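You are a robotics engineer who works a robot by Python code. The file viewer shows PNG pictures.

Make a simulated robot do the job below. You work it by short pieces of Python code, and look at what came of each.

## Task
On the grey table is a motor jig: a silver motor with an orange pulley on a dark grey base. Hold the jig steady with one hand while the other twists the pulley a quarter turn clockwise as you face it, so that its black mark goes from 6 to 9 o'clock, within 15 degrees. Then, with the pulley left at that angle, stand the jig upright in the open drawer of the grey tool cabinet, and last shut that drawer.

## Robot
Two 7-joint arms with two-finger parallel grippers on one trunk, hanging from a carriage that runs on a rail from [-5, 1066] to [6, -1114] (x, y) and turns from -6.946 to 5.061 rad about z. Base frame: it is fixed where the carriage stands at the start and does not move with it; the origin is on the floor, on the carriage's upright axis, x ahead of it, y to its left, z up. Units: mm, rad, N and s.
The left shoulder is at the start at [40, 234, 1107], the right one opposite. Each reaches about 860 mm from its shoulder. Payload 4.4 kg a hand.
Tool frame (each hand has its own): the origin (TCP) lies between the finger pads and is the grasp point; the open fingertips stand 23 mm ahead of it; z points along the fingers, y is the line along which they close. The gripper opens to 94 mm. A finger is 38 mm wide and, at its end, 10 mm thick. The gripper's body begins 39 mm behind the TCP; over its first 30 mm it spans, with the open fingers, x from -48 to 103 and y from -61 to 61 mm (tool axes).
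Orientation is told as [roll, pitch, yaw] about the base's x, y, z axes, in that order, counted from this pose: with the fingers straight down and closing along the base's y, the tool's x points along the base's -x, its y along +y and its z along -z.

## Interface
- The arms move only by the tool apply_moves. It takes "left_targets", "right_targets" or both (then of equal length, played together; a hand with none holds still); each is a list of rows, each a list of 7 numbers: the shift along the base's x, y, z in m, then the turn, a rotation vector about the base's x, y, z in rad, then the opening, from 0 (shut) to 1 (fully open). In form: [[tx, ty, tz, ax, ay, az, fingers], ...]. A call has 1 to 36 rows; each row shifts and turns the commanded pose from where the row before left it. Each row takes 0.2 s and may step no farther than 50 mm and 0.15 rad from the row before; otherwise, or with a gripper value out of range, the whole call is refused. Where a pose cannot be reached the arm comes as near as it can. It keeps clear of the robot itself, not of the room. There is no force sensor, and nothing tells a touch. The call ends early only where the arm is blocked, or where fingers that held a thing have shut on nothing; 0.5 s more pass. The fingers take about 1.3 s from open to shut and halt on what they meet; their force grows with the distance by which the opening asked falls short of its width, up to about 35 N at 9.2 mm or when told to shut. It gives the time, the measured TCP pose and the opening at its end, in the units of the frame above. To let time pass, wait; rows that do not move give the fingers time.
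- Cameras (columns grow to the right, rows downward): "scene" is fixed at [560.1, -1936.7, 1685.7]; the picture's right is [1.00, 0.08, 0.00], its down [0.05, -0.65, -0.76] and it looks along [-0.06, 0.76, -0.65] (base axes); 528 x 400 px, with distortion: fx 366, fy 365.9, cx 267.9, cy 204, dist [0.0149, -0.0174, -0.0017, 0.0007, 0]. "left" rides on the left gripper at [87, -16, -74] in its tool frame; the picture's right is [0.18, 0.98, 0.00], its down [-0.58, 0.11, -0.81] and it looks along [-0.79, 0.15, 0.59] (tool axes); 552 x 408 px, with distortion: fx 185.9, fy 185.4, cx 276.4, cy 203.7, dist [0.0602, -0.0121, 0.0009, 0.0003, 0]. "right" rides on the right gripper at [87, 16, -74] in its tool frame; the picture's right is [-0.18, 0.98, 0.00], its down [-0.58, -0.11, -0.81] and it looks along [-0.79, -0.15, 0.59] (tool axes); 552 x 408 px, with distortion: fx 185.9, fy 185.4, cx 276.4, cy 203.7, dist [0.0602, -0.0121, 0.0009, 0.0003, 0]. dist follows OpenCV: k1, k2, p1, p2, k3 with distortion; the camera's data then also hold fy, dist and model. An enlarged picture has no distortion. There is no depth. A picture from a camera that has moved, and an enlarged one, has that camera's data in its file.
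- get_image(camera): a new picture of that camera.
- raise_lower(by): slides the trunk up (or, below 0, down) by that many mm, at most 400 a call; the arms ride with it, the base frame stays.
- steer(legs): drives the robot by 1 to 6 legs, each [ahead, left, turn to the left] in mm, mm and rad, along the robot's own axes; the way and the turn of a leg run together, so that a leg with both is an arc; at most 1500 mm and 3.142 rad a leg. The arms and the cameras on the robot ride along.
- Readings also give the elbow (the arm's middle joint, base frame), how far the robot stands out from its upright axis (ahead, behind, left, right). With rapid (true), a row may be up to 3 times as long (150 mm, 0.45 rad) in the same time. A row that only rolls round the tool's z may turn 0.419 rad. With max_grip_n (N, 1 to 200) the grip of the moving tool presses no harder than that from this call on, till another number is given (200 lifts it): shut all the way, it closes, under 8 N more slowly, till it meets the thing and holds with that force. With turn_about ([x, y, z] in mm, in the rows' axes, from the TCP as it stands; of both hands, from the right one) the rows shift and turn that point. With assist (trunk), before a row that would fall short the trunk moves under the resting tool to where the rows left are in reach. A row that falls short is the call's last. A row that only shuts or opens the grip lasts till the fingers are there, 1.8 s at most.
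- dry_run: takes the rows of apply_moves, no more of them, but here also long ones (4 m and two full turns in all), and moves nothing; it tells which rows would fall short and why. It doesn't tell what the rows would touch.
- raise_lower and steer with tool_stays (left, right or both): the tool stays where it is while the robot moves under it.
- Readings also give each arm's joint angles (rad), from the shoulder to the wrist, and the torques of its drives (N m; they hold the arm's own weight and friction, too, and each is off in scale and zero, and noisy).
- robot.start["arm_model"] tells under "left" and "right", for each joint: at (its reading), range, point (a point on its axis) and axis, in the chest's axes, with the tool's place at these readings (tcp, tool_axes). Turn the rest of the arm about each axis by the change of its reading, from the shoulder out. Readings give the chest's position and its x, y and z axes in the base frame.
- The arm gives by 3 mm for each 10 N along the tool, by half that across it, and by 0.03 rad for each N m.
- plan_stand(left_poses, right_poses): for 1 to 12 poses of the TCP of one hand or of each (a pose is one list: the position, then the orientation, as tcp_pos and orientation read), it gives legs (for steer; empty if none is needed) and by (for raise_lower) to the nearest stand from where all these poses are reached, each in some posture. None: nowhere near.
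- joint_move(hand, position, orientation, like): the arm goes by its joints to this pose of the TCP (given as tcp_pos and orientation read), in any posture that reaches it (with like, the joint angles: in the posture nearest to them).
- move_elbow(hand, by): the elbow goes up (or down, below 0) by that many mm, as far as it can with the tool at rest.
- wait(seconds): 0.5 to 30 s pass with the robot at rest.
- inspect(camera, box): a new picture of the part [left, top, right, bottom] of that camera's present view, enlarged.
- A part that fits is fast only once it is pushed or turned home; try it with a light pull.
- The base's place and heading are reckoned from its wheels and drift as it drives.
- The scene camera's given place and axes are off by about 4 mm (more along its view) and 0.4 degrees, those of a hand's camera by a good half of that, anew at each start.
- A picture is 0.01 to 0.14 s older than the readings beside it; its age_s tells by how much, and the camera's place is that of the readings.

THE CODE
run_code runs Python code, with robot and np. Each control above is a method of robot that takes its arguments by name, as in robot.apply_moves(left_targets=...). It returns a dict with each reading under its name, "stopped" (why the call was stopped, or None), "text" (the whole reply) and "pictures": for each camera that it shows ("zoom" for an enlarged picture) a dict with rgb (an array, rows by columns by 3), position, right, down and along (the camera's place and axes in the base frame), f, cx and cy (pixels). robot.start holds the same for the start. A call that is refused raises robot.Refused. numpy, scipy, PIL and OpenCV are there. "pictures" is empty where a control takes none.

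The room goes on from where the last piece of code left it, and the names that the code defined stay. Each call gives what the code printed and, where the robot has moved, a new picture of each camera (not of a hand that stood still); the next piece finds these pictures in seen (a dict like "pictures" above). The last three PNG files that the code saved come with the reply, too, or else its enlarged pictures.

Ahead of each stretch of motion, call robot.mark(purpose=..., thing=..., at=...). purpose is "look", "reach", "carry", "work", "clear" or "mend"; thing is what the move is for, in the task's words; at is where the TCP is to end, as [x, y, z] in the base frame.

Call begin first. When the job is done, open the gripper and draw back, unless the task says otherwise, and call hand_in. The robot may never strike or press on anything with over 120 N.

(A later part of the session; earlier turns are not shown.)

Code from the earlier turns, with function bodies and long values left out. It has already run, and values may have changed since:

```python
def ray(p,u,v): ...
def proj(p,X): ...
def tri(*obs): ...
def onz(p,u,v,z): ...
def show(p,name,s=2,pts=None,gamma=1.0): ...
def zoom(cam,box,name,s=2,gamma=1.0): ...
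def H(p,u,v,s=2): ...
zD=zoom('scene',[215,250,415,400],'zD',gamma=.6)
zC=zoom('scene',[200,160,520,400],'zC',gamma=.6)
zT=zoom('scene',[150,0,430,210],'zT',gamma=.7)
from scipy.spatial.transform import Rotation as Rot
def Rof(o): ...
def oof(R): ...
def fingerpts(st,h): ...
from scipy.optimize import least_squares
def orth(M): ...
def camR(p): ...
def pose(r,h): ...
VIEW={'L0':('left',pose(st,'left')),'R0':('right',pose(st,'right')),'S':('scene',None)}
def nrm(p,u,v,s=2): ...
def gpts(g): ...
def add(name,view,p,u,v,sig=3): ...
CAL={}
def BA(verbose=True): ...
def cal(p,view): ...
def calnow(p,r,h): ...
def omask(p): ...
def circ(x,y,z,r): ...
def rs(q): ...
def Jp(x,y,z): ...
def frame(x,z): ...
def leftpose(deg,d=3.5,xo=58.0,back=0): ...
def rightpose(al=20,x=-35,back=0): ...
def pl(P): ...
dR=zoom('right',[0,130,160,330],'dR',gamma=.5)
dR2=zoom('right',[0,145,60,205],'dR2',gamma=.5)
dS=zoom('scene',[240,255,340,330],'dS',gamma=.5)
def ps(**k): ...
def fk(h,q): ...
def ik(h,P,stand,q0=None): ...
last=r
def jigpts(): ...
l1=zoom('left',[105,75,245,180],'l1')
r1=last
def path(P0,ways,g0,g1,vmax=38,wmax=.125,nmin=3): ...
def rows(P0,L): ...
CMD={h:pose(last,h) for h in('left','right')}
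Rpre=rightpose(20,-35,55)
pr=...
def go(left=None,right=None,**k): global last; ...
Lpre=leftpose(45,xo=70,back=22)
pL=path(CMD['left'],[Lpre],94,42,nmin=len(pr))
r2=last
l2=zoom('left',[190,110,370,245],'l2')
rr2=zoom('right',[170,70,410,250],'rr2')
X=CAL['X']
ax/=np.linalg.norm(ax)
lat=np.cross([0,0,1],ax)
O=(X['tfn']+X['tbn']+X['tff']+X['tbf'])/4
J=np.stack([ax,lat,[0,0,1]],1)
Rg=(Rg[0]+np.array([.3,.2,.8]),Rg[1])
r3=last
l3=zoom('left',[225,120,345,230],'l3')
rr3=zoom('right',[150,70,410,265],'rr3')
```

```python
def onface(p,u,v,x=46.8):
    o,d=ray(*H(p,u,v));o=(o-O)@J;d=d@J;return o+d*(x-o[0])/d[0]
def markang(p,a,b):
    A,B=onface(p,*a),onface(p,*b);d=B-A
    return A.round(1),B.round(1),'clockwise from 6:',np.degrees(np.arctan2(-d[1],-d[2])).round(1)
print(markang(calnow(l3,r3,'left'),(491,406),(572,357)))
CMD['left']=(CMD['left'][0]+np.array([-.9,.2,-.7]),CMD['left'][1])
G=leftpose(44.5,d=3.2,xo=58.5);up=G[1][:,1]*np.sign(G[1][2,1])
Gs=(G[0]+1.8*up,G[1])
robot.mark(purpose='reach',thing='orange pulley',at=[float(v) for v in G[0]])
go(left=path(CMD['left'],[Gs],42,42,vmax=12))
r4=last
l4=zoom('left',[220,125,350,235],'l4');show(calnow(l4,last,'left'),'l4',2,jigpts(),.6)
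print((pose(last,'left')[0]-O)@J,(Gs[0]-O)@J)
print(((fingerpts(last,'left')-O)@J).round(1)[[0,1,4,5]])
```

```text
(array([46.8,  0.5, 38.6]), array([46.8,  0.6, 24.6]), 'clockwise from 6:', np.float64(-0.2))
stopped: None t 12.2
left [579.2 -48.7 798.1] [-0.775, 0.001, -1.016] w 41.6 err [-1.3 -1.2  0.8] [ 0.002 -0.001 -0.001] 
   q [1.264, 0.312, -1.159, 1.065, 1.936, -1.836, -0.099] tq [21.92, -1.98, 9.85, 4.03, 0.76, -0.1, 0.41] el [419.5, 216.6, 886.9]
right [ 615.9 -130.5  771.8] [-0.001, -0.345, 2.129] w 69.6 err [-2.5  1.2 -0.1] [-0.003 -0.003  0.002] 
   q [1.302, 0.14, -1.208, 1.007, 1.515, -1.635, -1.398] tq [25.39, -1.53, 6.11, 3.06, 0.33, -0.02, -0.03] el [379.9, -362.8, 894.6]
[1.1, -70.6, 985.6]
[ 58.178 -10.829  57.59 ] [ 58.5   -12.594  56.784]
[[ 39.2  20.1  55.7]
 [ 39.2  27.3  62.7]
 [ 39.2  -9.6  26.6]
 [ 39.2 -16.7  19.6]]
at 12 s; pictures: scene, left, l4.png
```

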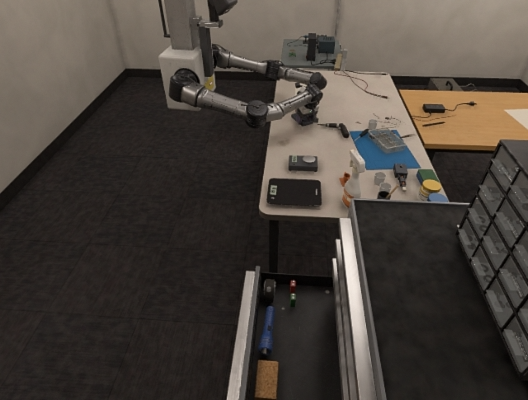

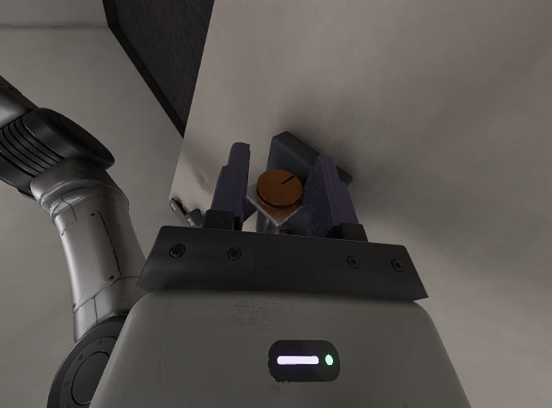

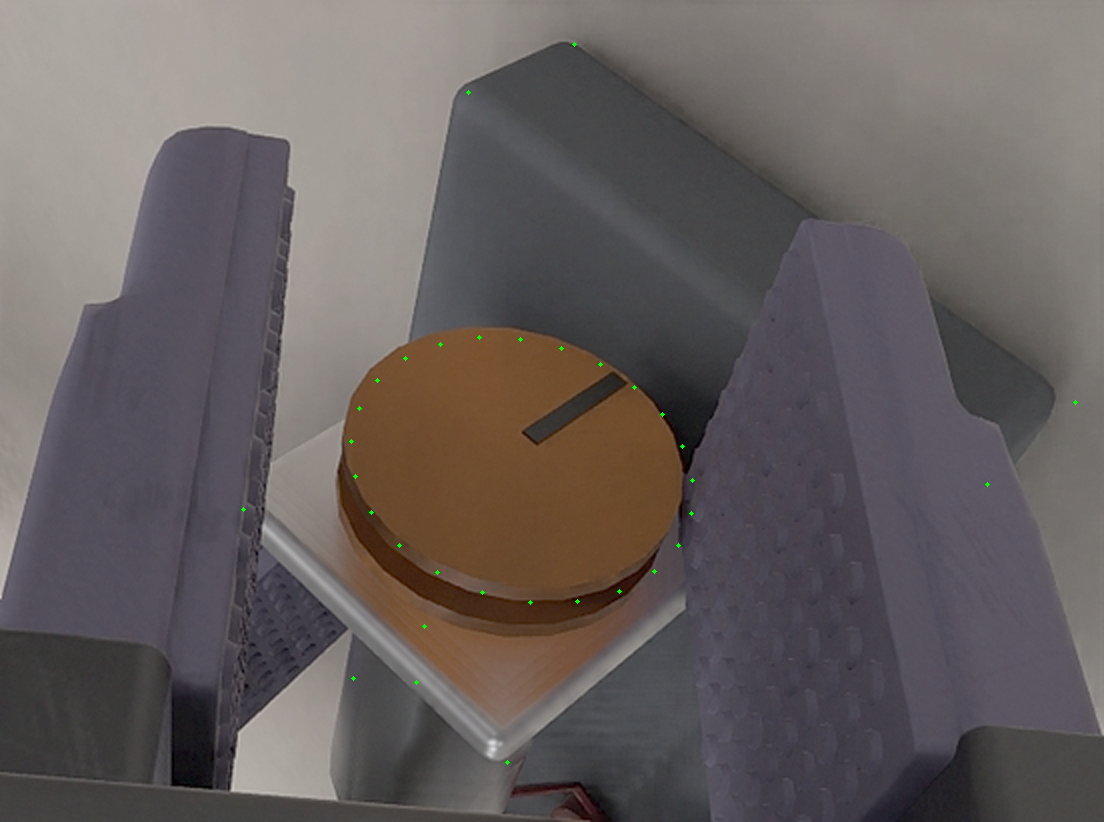

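```python
def fitrim(p,pts,r=17.05):
    def f(q):
        return [np.hypot(*(onface(p,u,v,q[0])[1:]-q[1:]))-r for u,v in pts]
    s=least_squares(f,[46.6,0,41.4]);return s.x,s.fun.round(2)
rim4=[(480,327),(540,333),(590,353),(632,381),(664,417),(681,460),(682,500),(662,545),(620,574),(560,587),(500,584),(440,563),(385,521),(352,475),(344,430),(362,380),(400,347),(440,332)]
c4=calnow(l4,r4,'left');q,e=fitrim(c4,rim4);print(q,e)
t,R=pose(r4,'left');print('in tool',R.T@(Jp(*q)-t))
rim3=[(450,313),(505,321),(550,339),(590,369),(615,404),(623,440),(612,480),(580,510),(530,527),(480,526),(420,511),(370,479),(338,440),(330,400),(345,357),(390,324)]
q3,e=fitrim(calnow(l3,r3,'left'),rim3);print(q3,e)
print('cmd-based',(CMD['left'][0]+CMD['left'][1]@(R.T@(Jp(*q)-t))-O)@J)
```

```text
[46.191  1.717 40.503] [-0.02  0.09 -0.1  -0.07 -0.02 -0.11 -0.01  0.25  0.12 -0.11 -0.02 -0.06 -0.2   0.07  0.09  0.05  0.03 -0.01]
in tool [-12.021   2.996  20.966]
[45.189  1.326 39.423] [-0.   -0.15 -0.12 -0.07  0.05  0.08  0.16  0.11  0.04 -0.25 -0.13 -0.13  0.15  0.08  0.1   0.06]
cmd-based [46.479 -0.036 39.73 ]
at 12 s; pictures: none, as the robot has not moved
```

```python
p0,Rl=CMD['left']
T=lambda y,z:p0+Rl@np.array([0,y,z])
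robot.mark(purpose='reach',thing='orange pulley',at=[float(v) for v in T(2.9,1.4)])
go(left=[(T(.4,0),Rl,36),(T(2.2,.3),Rl,36),(T(2.9,1.4),Rl,36),(T(2.9,1.4),Rl,0)])
r5=last
l5=zoom('left',[220,125,350,235],'l5',gamma=.6)
```

```text
stopped: None t 13.9
left [580.4 -46.2 796.4] [-0.776, -0.001, -1.016] w 33.2 err [-1.1  0.7  2.1] [-0.    -0.001 -0.001] 
   q [1.262, 0.309, -1.157, 1.052, 1.932, -1.838, -0.112] tq [20.37, -2.06, 8.79, 3.06, 0.22, 0.08, 0.4] el [422.1, 212.7, 887.1]
right [ 615.9 -130.5  771.8] [-0.001, -0.345, 2.129] w 69.6 err [-2.5  1.2 -0.1] [-0.003 -0.003  0.002] 
   q [1.302, 0.14, -1.208, 1.007, 1.515, -1.635, -1.398] tq [25.14, -1.56, 6.3, 3.29, 0.34, 0.14, -0.04] el [379.9, -362.8, 894.6]
[1.1, -70.6, 985.6]
at 14 s; pictures: scene, left, l5.png
```

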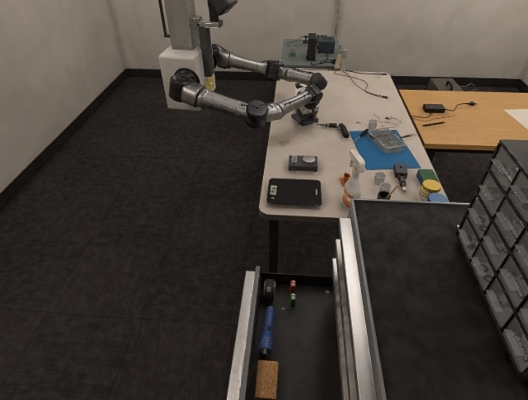

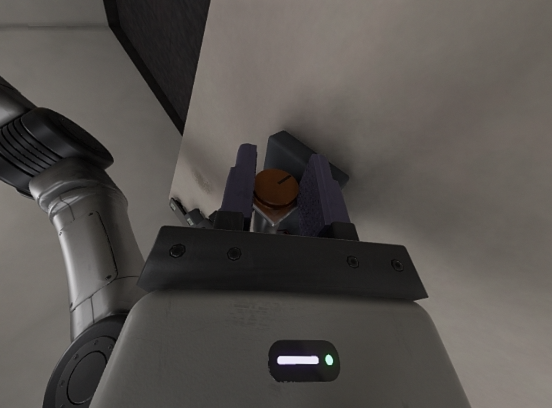

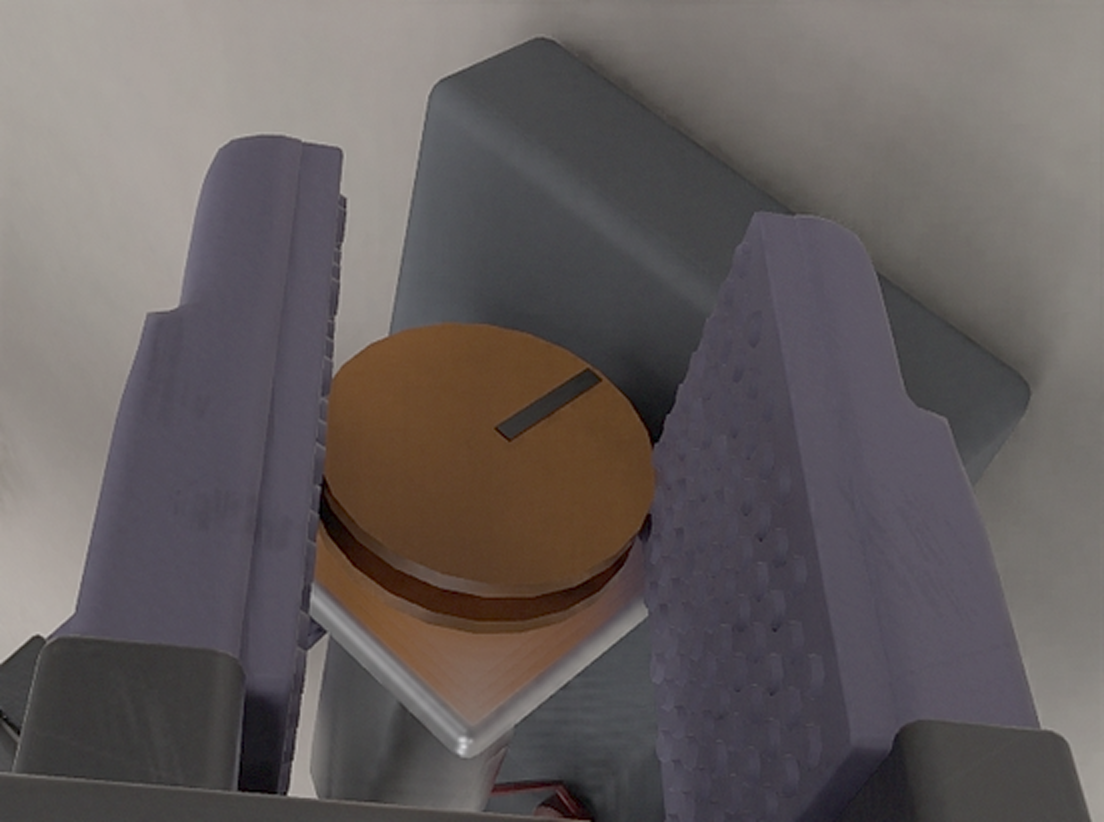

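```python
rim5=[(455,324),(510,329),(560,347),(605,376),(637,412),(654,455),(654,497),(635,540),(592,570),(535,583),(472,579),(412,558),(358,516),(372,345),(410,329)]
c5=calnow(l5,r5,'left');q,e=fitrim(c5,rim5);t,R=pose(r5,'left');ct=R.T@(Jp(*q)-t);print(q,ct,markang(c5,(503,434),(594,374)))
assert ct[2]<22.2
p0,Rl=CMD['left'];cen=p0+Rl@np.array([-15,0,19.7])
w=np.array([.3,.7]+[1]*12+[.7,.3]);angs=np.radians(-89)*np.cumsum(w)/w.sum()
tw=[]
for a in angs:
    Q=Rot.from_rotvec(ax*a).as_matrix();tw.append((cen+Q@(p0-cen),Q@Rl,0))
d=robot.dry_run(left_targets=rows(CMD['left'],tw))['text'];print(d)
assert d.startswith('every row')
robot.mark(purpose='work',thing='orange pulley',at=[float(v) for v in tw[-1][0]])
go(left=tw)
r6=last
l6=zoom('left',[220,125,350,235],'l6',gamma=.6)
```

```text
[46.789  1.764 39.933] [-12.883   0.541  21.845] (array([46.8,  2.1, 37.9]), array([46.8,  2.1, 23.8]), 'clockwise from 6:', np.float64(-0.3))
every row is in reach
stopped: None t 17.7
left [558.8 -61.8 796.6] [0.782, -0.006, -1.014] w 32.7 err [ 0.8 -0.3  2.3] [-0.002 -0.008  0.001] 
   q [1.543, 0.279, -1.749, 1.768, 0.848, -1.824, 0.552] tq [13.21, -2.66, 8.58, 0.94, 0.09, 0.27, 0.24] el [435.5, 200.9, 968.9]
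right [ 616.4 -130.6  771.8] [-0.001, -0.345, 2.127] w 69.7 err [-2.   1.1 -0.1] [-0.003 -0.003 -0.   ] 
   q [1.3, 0.14, -1.203, 1.007, 1.508, -1.639, -1.395] tq [21.41, -1.26, 4.16, 2.78, -0.2, 0.24, -0.01] el [377.4, -363.2, 896.7]
[0.8, -68.8, 985.7]
at 18 s; pictures: scene, left, l6.png
```

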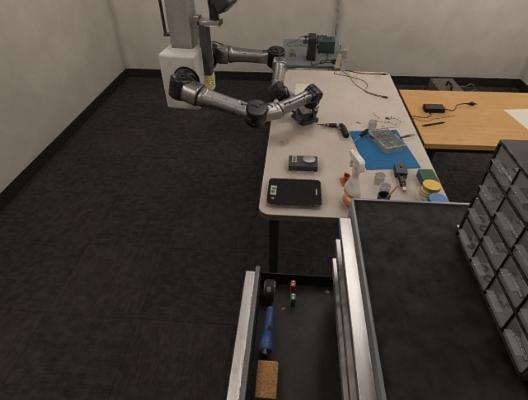

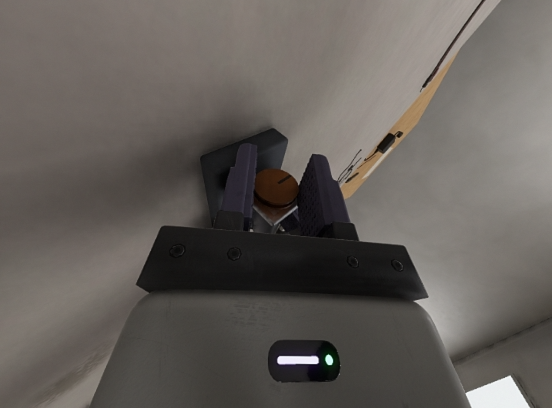

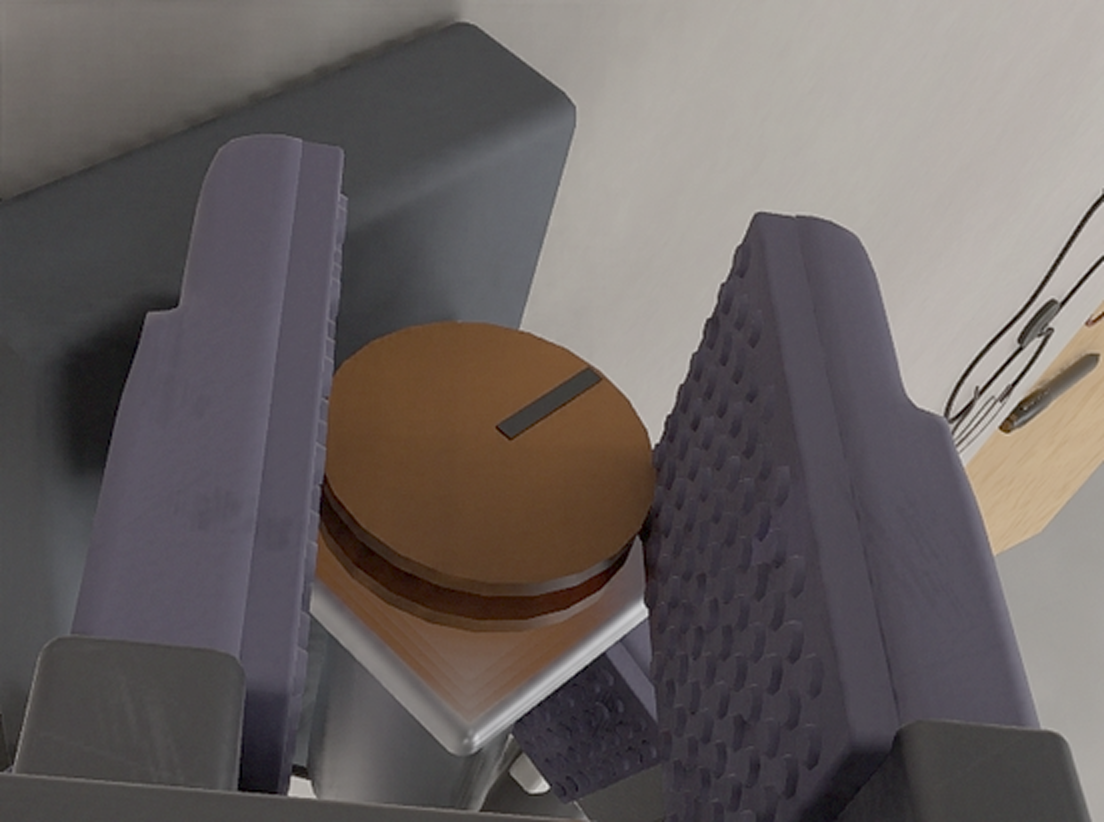

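```python
print(markang(calnow(l6,r6,'left'),(503,433),(594,372)))
p0,Rl=CMD['left'];p1=p0+np.array([0,0,1.8])
a1=(p1+ax*4-Rl[:,2]*1.0,Rl,39);a2=(p1+ax*12-Rl[:,2]*4,Rl,39)
Lpark=(np.array([455.,105,890]),Rof([0.1,0,-0.9]))
L=[(p1,Rl,38.5),(p1,Rl,38.5),a1,a2]+path(a2[:2],[Lpark],39,39,vmax=34)
d=robot.dry_run(left_targets=rows(CMD['left'],L))['text'];print(d)
assert d.startswith('every row')
robot.mark(purpose='clear',thing='orange pulley',at=[float(v) for v in Lpark[0]])
go(left=L)
r7=last
cn=calnow(last['pictures']['left'],last,'left');u,v=proj(cn,Jp(46,0,41))[0];print(u,v)
l7=zoom('left',[int(u-40),int(v-35),int(u+40),int(v+25)],'l7');show(calnow(l7,last,'left'),'l7',2,jigpts(),.6)
```

```text
(array([46.8, -2.9, 41.6]), array([ 46.8, -17. ,  41.3]), 'clockwise from 6:', np.float64(88.5))
every row is in reach
stopped: None t 20.8
left [455.  104.  890.7] [0.101, -0.001, -0.901] w 39.2 err [ 0.  -1.   0.7] [-0.    -0.001 -0.001] 
   q [1.634, 0.881, -1.445, 2.147, 1.609, -1.738, 0.456] tq [15.46, -3.67, 10.33, 0.79, 0.09, -0.15, 0.46] el [347.0, 404.6, 1006.9]
right [ 615.8 -130.6  771.8] [-0.001, -0.345, 2.129] w 69.6 err [-2.6  1.1 -0.1] [-0.003 -0.003  0.002] 
   q [1.3, 0.141, -1.208, 1.007, 1.511, -1.634, -1.398] tq [25.15, -1.46, 6.25, 3.19, 0.21, 0.16, 0.01] el [377.5, -362.0, 894.2]
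[0.7, -70.0, 988.1]
Traceback (most recent call last):
  File "code20", line 12, in <module>
    cn=calnow(last['pictures']['left'],last,'left');u,v=proj(cn,Jp(46,0,41))[0];print(u,v)
              ~~~~~~~~~~~~~~~~^^^^^^^^
KeyError: 'left'
at 21 s; pictures: scene, left
```

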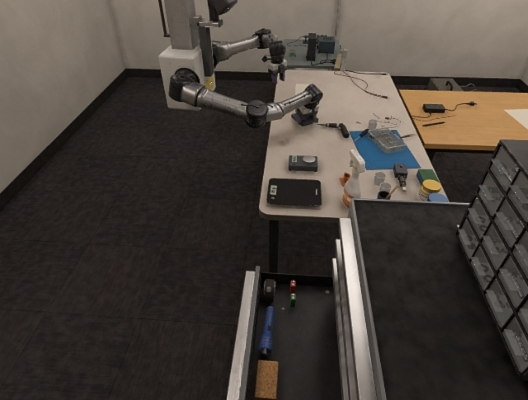

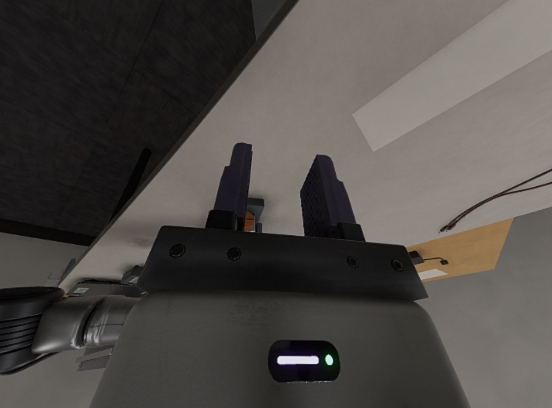

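```python
l7=zoom('left',[215,185,290,245],'l7');show(calnow(l7,last,'left'),'l7',2,jigpts(),.6)
cdR,cdR2,cdS,czC,czD=cal(dR,'R0'),cal(dR2,'R0'),cal(dS,'S'),cal(zC,'S'),cal(zD,'S')
print('green',tri(H(cdR2,72,356),H(cdS,562,451)))
for n,uv,z in[('green foot',(411,303),568),('wall foot',(620,197),568),('torch r',(308,490),590),('torch tail',(316,305),582),('block r1',(335,592),600),('block r2',(325,785),600),
  ('front top far',(227,89),655),('front top near',(148,795),655),('handle far',(164,114),635),('handle near',(62,795),635),('h3 far',(620,48),737),('h3 near',(668,795),737)]:
    print(n,onz(*H(czD,*uv),z))
czT=cal(zT,'S')
for n,uv,z in[('table corner',(415,790),741),('table far',(487,268),741),('spray',(770,790),741),('device',(524,645),741),('device2',(632,648),741)]: print(n,onz(*H(czT,*uv),z))
```

```text
green (array([  586.5, -1172. ,   618.1]), [0.8, 0.8])
green foot [  587.6 -1176.    568. ]
wall foot [  732.3 -1077.3   568. ]
torch r [  528.4 -1327.9   590. ]
torch tail [  524.4 -1192.    582. ]
block r1 [  548.6 -1395.    600. ]
block r2 [  549.5 -1501.2   600. ]
front top far [  454.5 -1074.    655. ]
front top near [  461.  -1535.1   655. ]
handle far [  411.2 -1082.9   635. ]
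handle near [  414.8 -1530.9   635. ]
h3 far [  712.8 -1088.3   737. ]
h3 near [  710.7 -1547.6   737. ]
table corner [ 442.1 -855.7  741. ]
table far [433.  617.7 741. ]
spray [ 811.  -826.6  741. ]
device [ 545.8 -585.2  741. ]
device2 [ 673.4 -581.3  741. ]
at 21 s; pictures: l7.png
```

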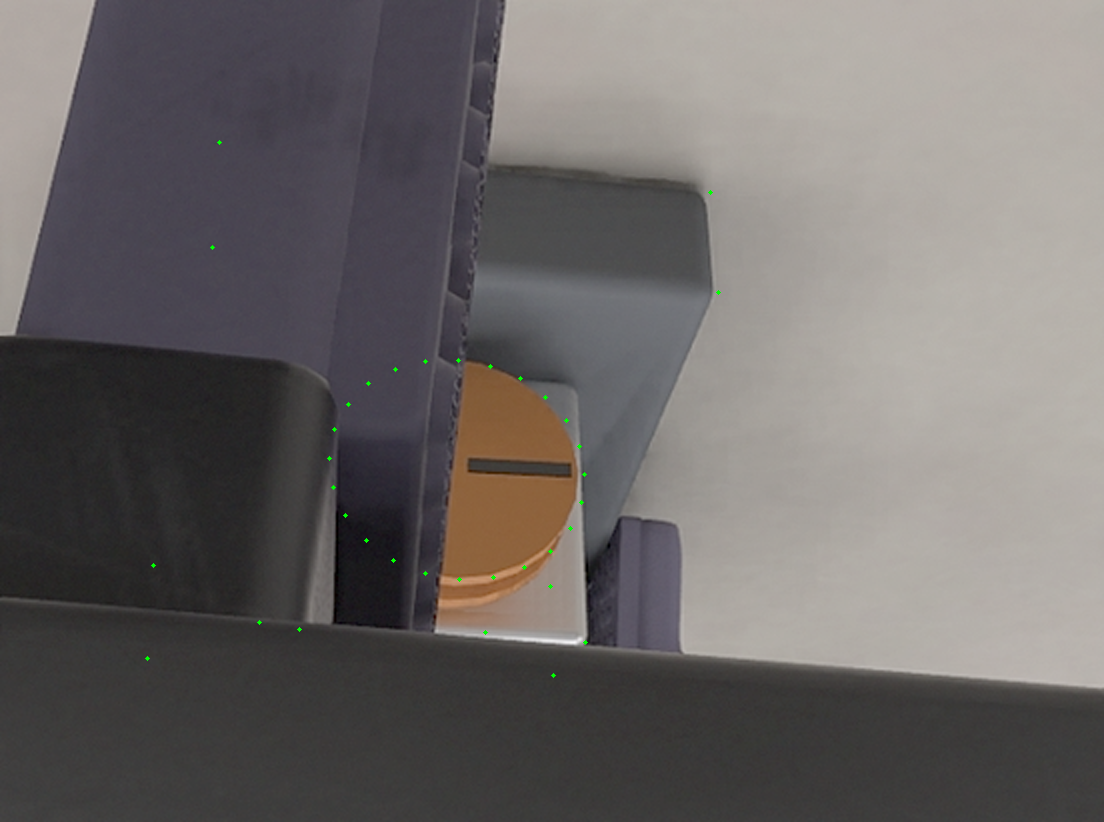

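```python
print(markang(calnow(l7,r7,'left'),(468,465),(571,470)))
tR,RR=pose(r7,'right');JIG_T=(RR.T@(O+lat*.8-tR),RR.T@J);print(JIG_T)
p0,Rr=CMD['right']
Q=Rot.from_euler('z',np.pi/2-np.arctan2(ax[1],ax[0])).as_matrix()
W=[(p0+np.array([0,0,35.]),Rr),(np.array([592.,-300,875]),Q@Rr)]
L=path(CMD['right'],W,0,0,vmax=26)
d=robot.dry_run(right_targets=rows(CMD['right'],L))['text'];print(d)
assert d.startswith('every row')
robot.mark(purpose='carry',thing='motor jig',at=[630.,-1363.,600.])
go(right=L)
r8=last
rr8=zoom('right',[150,70,410,265],'rr8',gamma=.7)
```

```text
(array([46.8, -1.2, 41.2]), array([ 46.8, -15.2,  41. ]), 'clockwise from 6:', np.float64(88.8))
(array([-18.309,  -0.547,  39.829]), array([[-0.941, -0.002, -0.338],
       [-0.002,  1.   , -0.001],
       [ 0.338, -0.   , -0.941]]))
every row is in reach
stopped: None t 23.5
left [455.  104.1 890.7] [0.103, 0.0, -0.901] w 39.2 err [ 0.  -0.9  0.7] [ 0.002 -0.002 -0.001] 
   q [1.634, 0.881, -1.445, 2.147, 1.609, -1.74, 0.456] tq [14.81, -3.31, 10.74, -0.09, 0.02, -0.11, 0.34] el [347.0, 404.6, 1006.9]
right [ 590.4 -301.1  875.2] [0.001, -0.347, 1.573] w 69.6 err [-1.6 -1.1  0.2] [-0.002  0.001  0.003] 
   q [1.333, 0.569, -1.044, 1.4, 1.573, -1.702, -0.871] tq [24.81, 0.79, 8.6, 3.07, 0.46, 0.54, -0.04] el [324.0, -514.9, 926.9]
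[0.5, -70.0, 987.6]
at 23 s; pictures: scene, right, rr8.png
```

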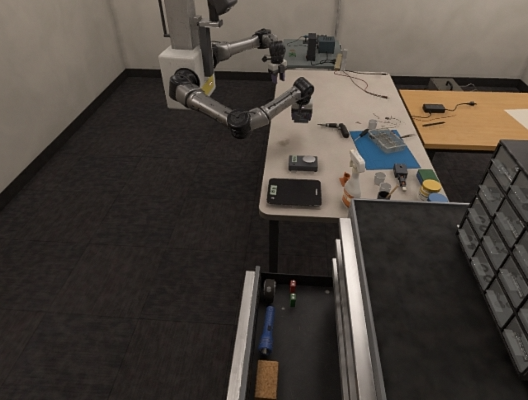

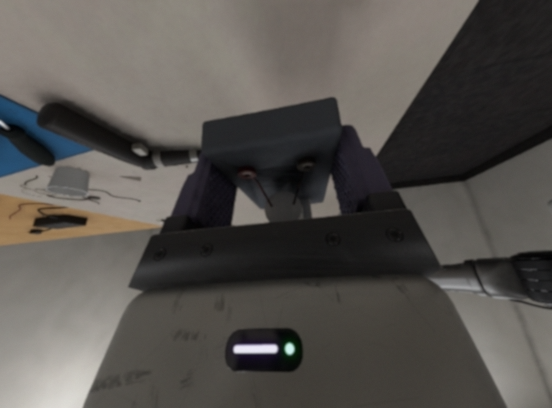

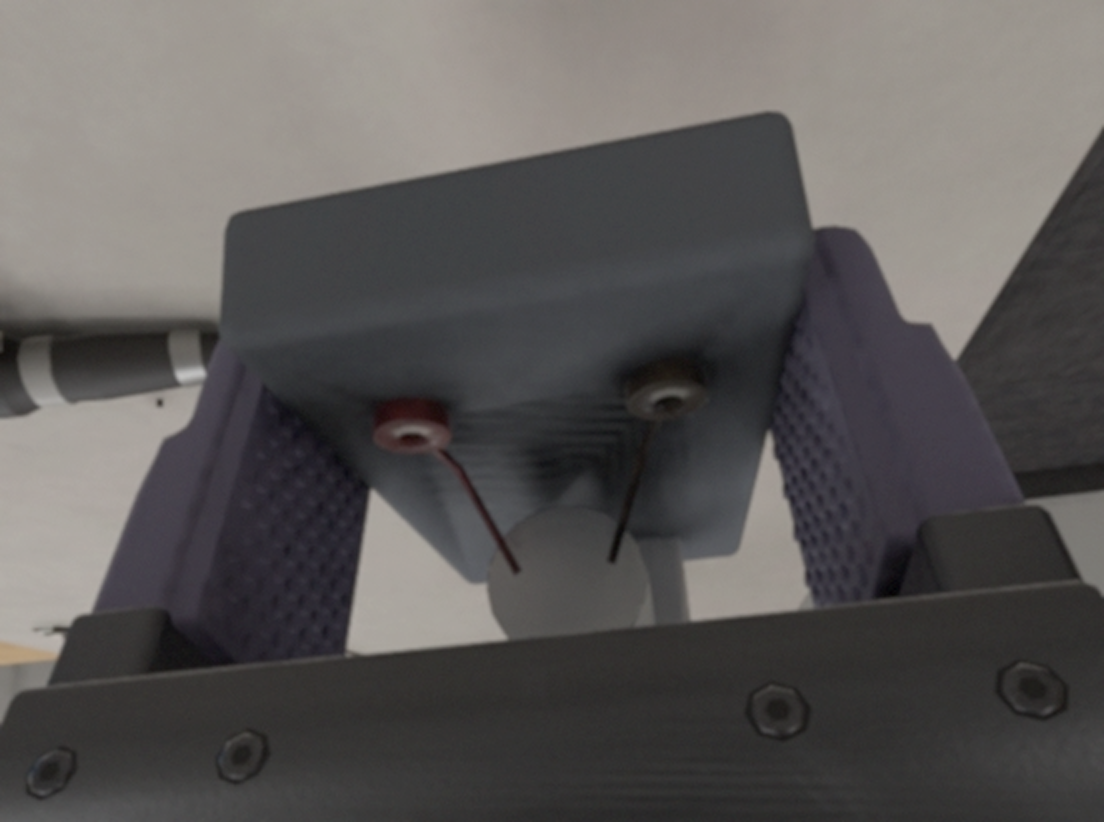

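```python
hd=last['robot x, y, heading'][2];dv=Rot.from_euler('z',-hd).apply([5.1,-1020,0])
robot.mark(purpose='carry',thing='motor jig',at=[630.,-1363.,600.])
last=robot.steer(legs=[[float(dv[0]),float(dv[1]),0]]);print(last['text'])
r9=last;CMD={h:pose(last,h) for h in('left','right')}
rr9=zoom('right',[0,0,552,408],'rr9',gamma=.55)
l9=zoom('left',[0,0,552,408],'l9',gamma=.55)
s9=zoom('scene',[150,150,450,400],'s9',gamma=.6)
```

```text
time_s: 29.2
left_tcp_pos: [460.8, -906.5, 890.0]
left_orientation: [0.101, 0.002, -0.905]
left_gripper_width: 39.2
left_joint angles: [1.634, 0.881, -1.445, 2.147, 1.609, -1.74, 0.456]
left_joint torques: [13.97, -2.81, 10.88, 0.52, 0.02, -0.17, 0.41]
left_elbow: [355.4, -608.0, 1007.1]
right_tcp_pos: [595.6, -1310.8, 873.8]
right_orientation: [0.002, -0.349, 1.569]
right_gripper_width: 69.6
right_joint angles: [1.332, 0.567, -1.045, 1.398, 1.573, -1.7, -0.871]
right_joint torques: [24.92, 0.89, 8.43, 2.86, 0.41, 0.48, -0.04]
right_elbow: [327.5, -1524.1, 924.7]
trunk travel left (down, up): [-125.0, 645.0]
robot x, y, heading: [7.0, -1077.0, -0.094]
stands out: [671.0, 94.0, 573.0, 497.0]
chest position: [4.7, -1079.3, 988.0]
chest axes: [[0.9953, -0.0965, -0.0004], [0.0965, 0.9953, -0.0001], [0.0004, 0.0, 1.0]]
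at 29 s; pictures: scene, right, left, rr9.png, l9.png, s9.png
```

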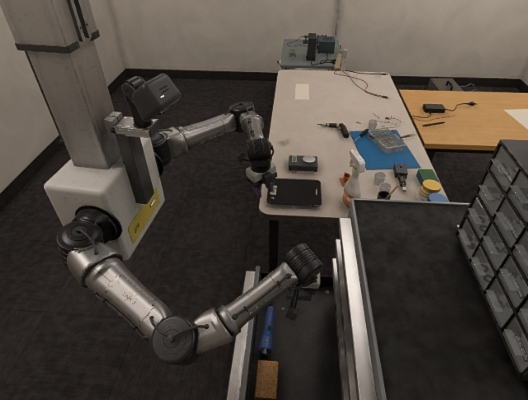

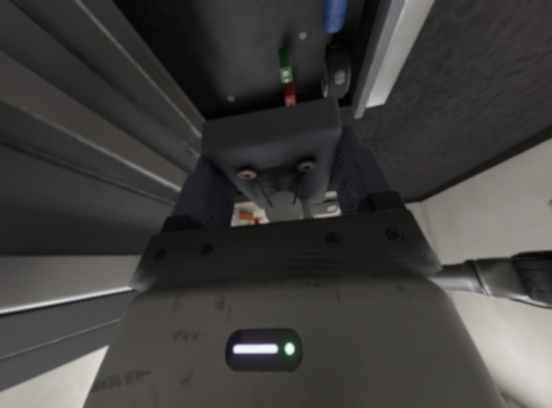

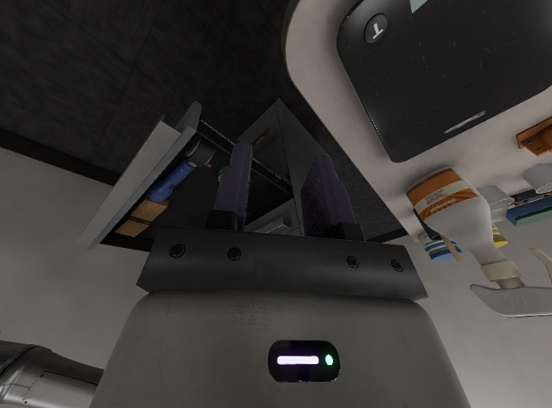

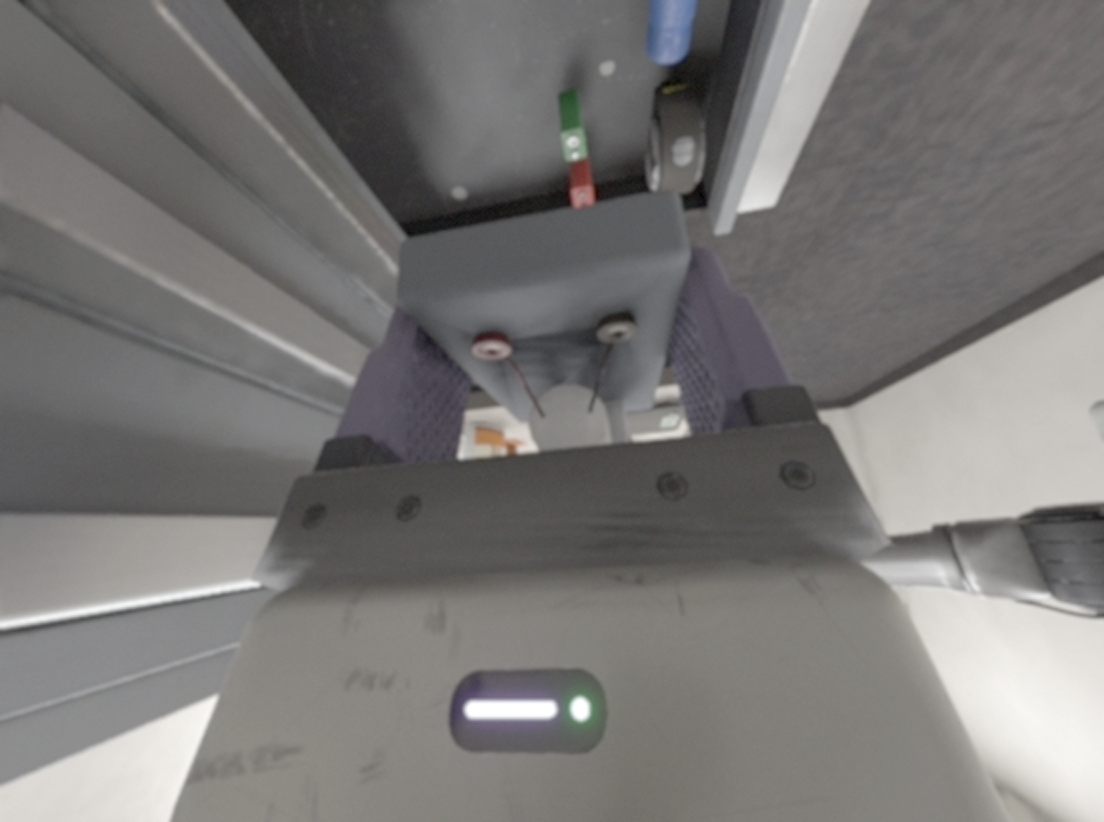

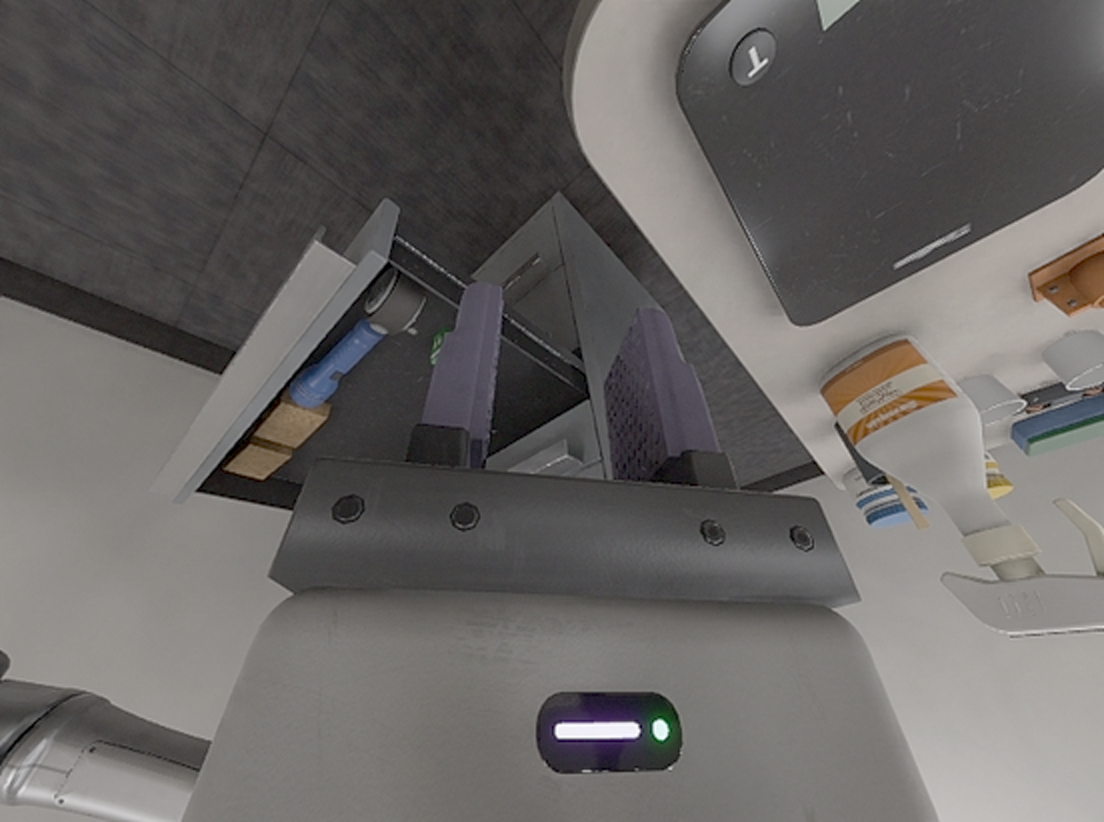

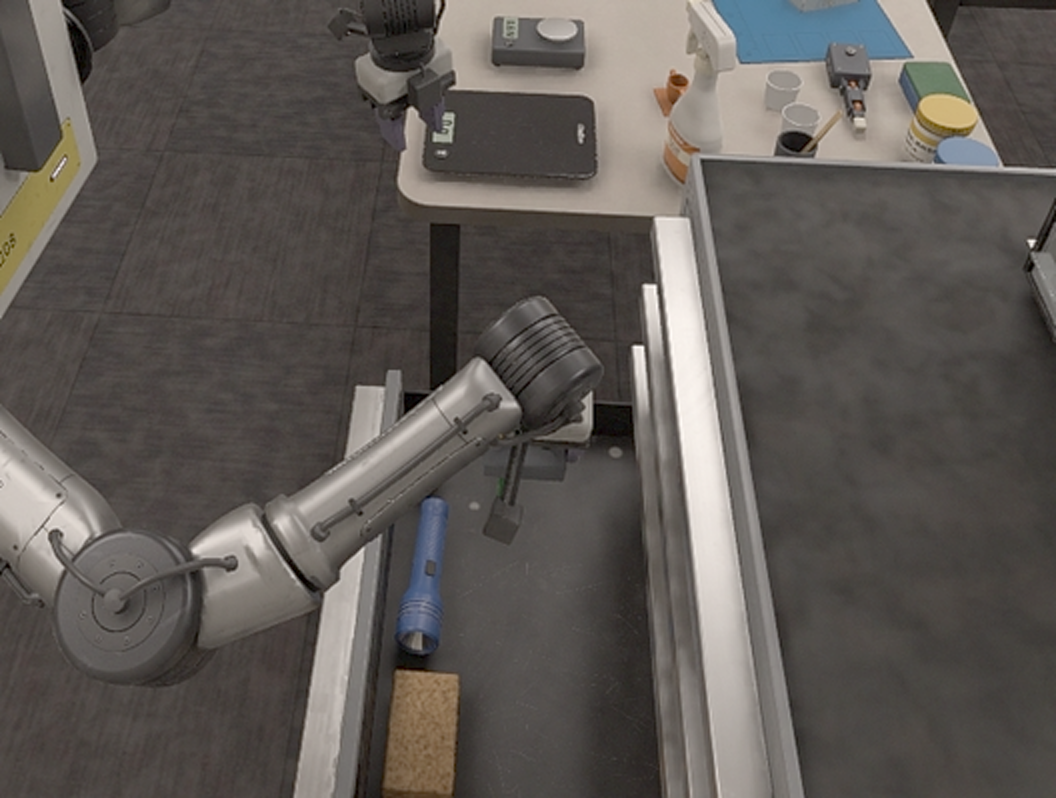

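```python
ra=zoom('right',[210,0,400,140],'ra',gamma=.5)
la=zoom('left',[130,85,260,200],'la',gamma=.5)
lb=zoom('left',[60,160,200,265],'lb',gamma=.5)
```

```text
at 29 s; pictures: ra.png, la.png, lb.png
```

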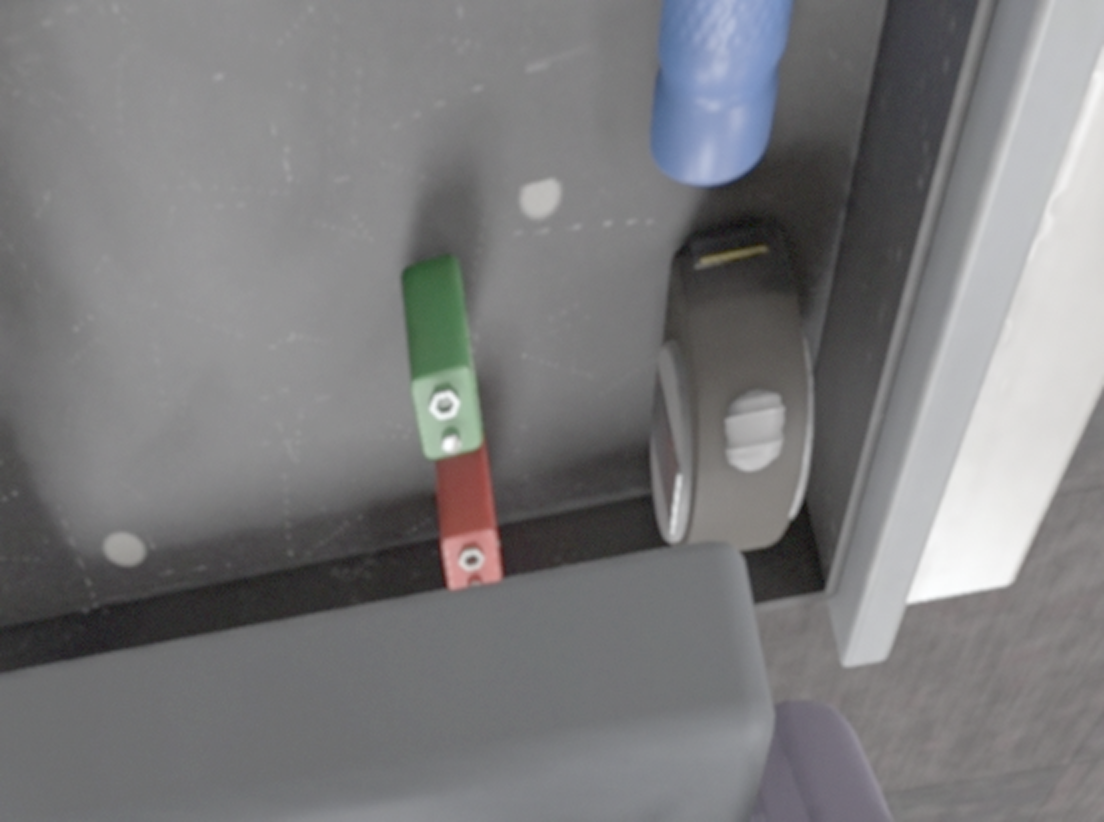

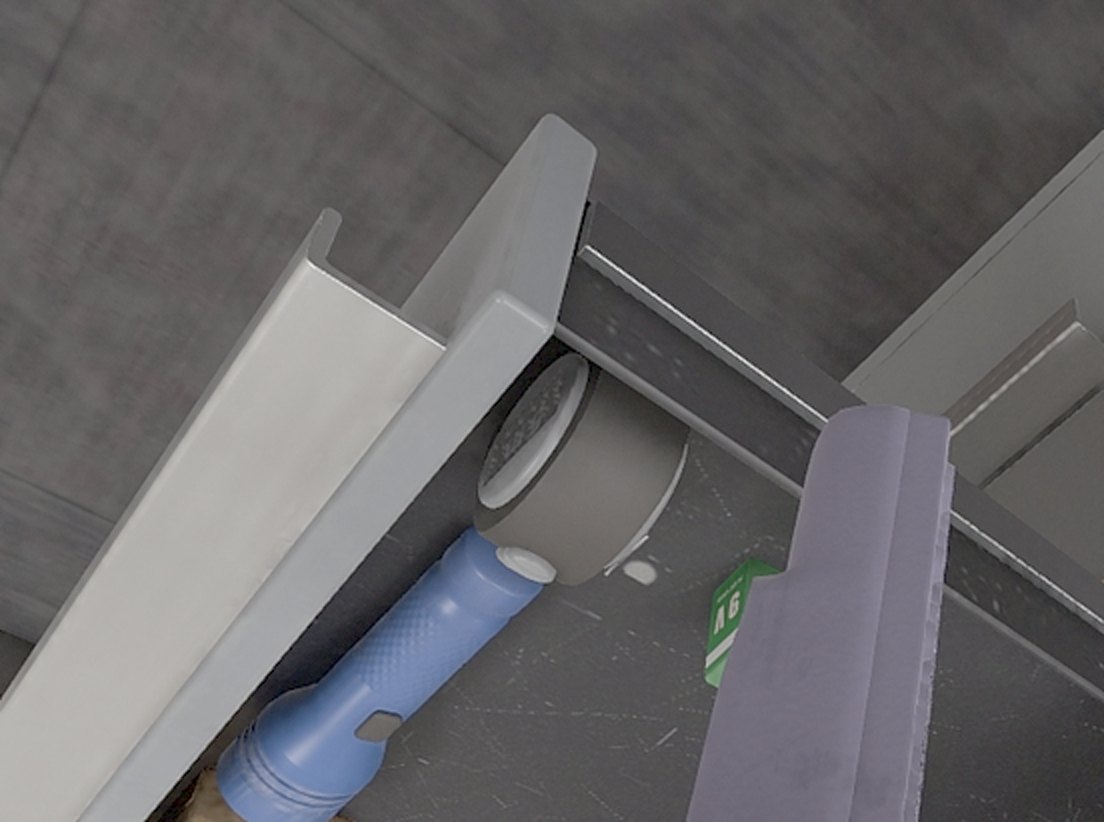

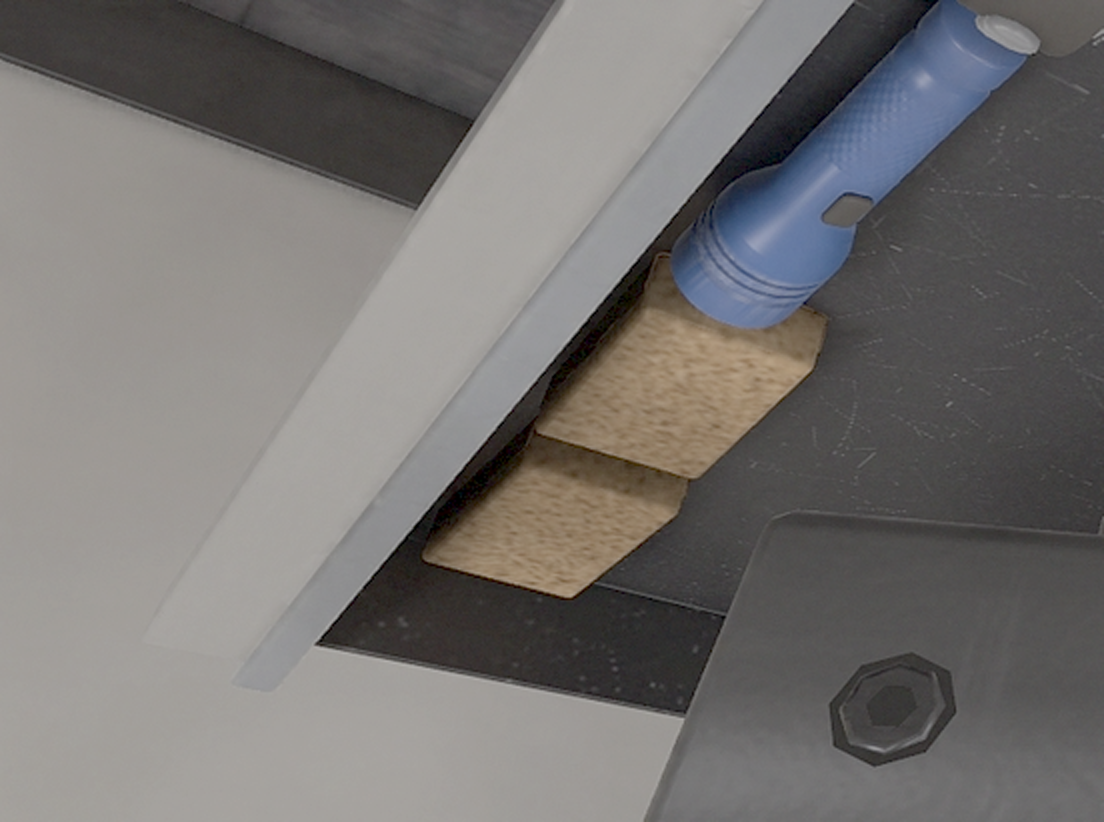

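```python
cra,cla,clb=calnow(ra,r9,'right'),calnow(la,r9,'left'),calnow(lb,r9,'left')
F={'spot1':((540,199),(639,572),(454,568)),'front o':((888,659),(499,296),(168,121)),'front i':((843,667),(550,330),(210,122)),'handle':((1013,583),(309,260),(64,173)),'handle root':((908,603),(444,348),None),'wall':((828,592),(558,326),(217,188))}
for n,(a,b,c) in F.items():
    print(n,'RL',tri(H(cra,*a),H(cla,*b)),'LS',tri(H(cdS,*c),H(cla,*b)) if c else '')
zf=tri(H(cra,540,199),H(cla,639,572))[0][2]
print('spot2',onz(*H(cra,125,549),zf),onz(*H(cdS,921,391),zf),'spot1',onz(*H(cra,540,199),zf),onz(*H(cdS,454,568),zf))
hh=tri(H(cra,1013,583),H(cla,309,260))[0];ff=tri(H(cra,888,659),H(cla,499,296))[0]
def ony(p,u,v,y):
    o,d=ray(p,u,v);return (o+d*(y-o[1])/d[1]).round(1)
print('lip bottom',ony(*H(cla,325,208),hh[1]),'front bottom',ony(*H(cla,548,112),ff[1]))
print('handle far end',onz(*H(clb,146,643),hh[2]),'front far',onz(*H(clb,232,685),ff[2]))
print('blocks',[onz(*H(clb,*a),zf+33) for a in((815,367),(697,478),(678,515),(572,598))])
crr=calnow(rr9,r9,'right');print('h3',[onz(*H(crr,*a),737) for a in((165,10),(392,270))])
```

```text
spot1 RL (array([  553.7, -1186.9,   572.5]), [1.1, 1.1]) LS (array([  553.4, -1188. ,   571.5]), [0.3, 0.3])
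front o RL (array([  447.4, -1066.6,   650. ]), [0.1, 0.1]) LS (array([  447.1, -1067.9,   648.3]), [0.6, 0.6])
front i RL (array([  461.4, -1066.4,   649.7]), [1.0, 1.0]) LS (array([  461. , -1067.6,   648.5]), [0.2, 0.2])
handle RL (array([  413.6, -1089.9,   647.3]), [0.3, 0.3]) LS (array([  413.3, -1091.4,   645.5]), [0.2, 0.2])
handle root RL (array([  446. , -1090.2,   647.8]), [0.5, 0.5]) LS 
wall RL (array([  466.3, -1079. ,   628.4]), [0.1, 0.1]) LS (array([  465.5, -1079.4,   628. ]), [1.1, 1.1])
spot2 [  712.5 -1102.6   572.5] [  712.3 -1104.5   572.5] spot1 [  554.7 -1186.5   572.5] [  553.6 -1188.6   572.5]
lip bottom [  412.1 -1089.9   626.5] front bottom [  446.4 -1066.6   562.6]
handle far end [  416.7 -1672.6   647.3] front far [  449.6 -1694.3   650. ]
blocks [array([  544.4, -1383.1,   605.5]), array([  544.2, -1490.7,   605.5]), array([  550.4, -1526.2,   605.5]), array([  544.9, -1631.4,   605.5])]
h3 [array([  715.4, -1347.3,   737. ]), array([  719.9, -1203.1,   737. ])]
at 29 s; pictures: none, as the robot has not moved
```

```python
Jt=Rot.from_euler('z',np.pi/2).as_matrix();Rp=Jt@JIG_T[1].T
Pp=np.array([622,-1335,571.0])-Rp@JIG_T[0];print(Pp,oof(Rp))
L=path(CMD['right'],[(Pp+np.array([0,0,75.]),Rp),(Pp+np.array([0,0,9.]),Rp)],0,0,vmax=34)+[(Pp+np.array([0,0,z]),Rp,0) for z in(4,1.5,0)]
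d=robot.dry_run(right_targets=rows(CMD['right'],L))['text'];print(d)
assert d.startswith('every row')
robot.mark(purpose='carry',thing='motor jig',at=[float(v) for v in Pp])
go(right=L)
r10=last
rb=zoom('right',[150,70,410,265],'rb',gamma=.5)
sb=zoom('scene',[220,270,380,400],'sb',gamma=.6)
lc=zoom('left',[130,150,280,260],'lc',gamma=.5)
```

```text
[  621.476 -1365.701   602.29 ] [-0.001 -0.345  1.573]
every row is in reach
stopped: None t 32.1
left [ 461.2 -906.5  890.2] [0.101, 0.002, -0.905] w 39.2 err [0.4 0.  0.2] [0. 0. 0.] 
   q [1.635, 0.881, -1.445, 2.145, 1.609, -1.742, 0.456] tq [14.24, -2.86, 10.74, 0.45, -0.04, -0.14, 0.39] el [355.4, -608.0, 1007.1]
right [  622.6 -1367.2   602.1] [-0.001, -0.346, 1.569] w 69.6 err [ 1.1 -1.5 -0.2] [ 0.001  0.    -0.004] 
   q [1.016, 0.476, -1.115, 0.955, 1.412, -1.335, -1.332] tq [23.88, 2.07, 6.32, 3.72, 0.57, 0.24, -0.08] el [306.1, -1489.7, 816.7]
[5.1, -1079.3, 987.8]
at 32 s; pictures: scene, right, rb.png, sb.png, lc.png
```

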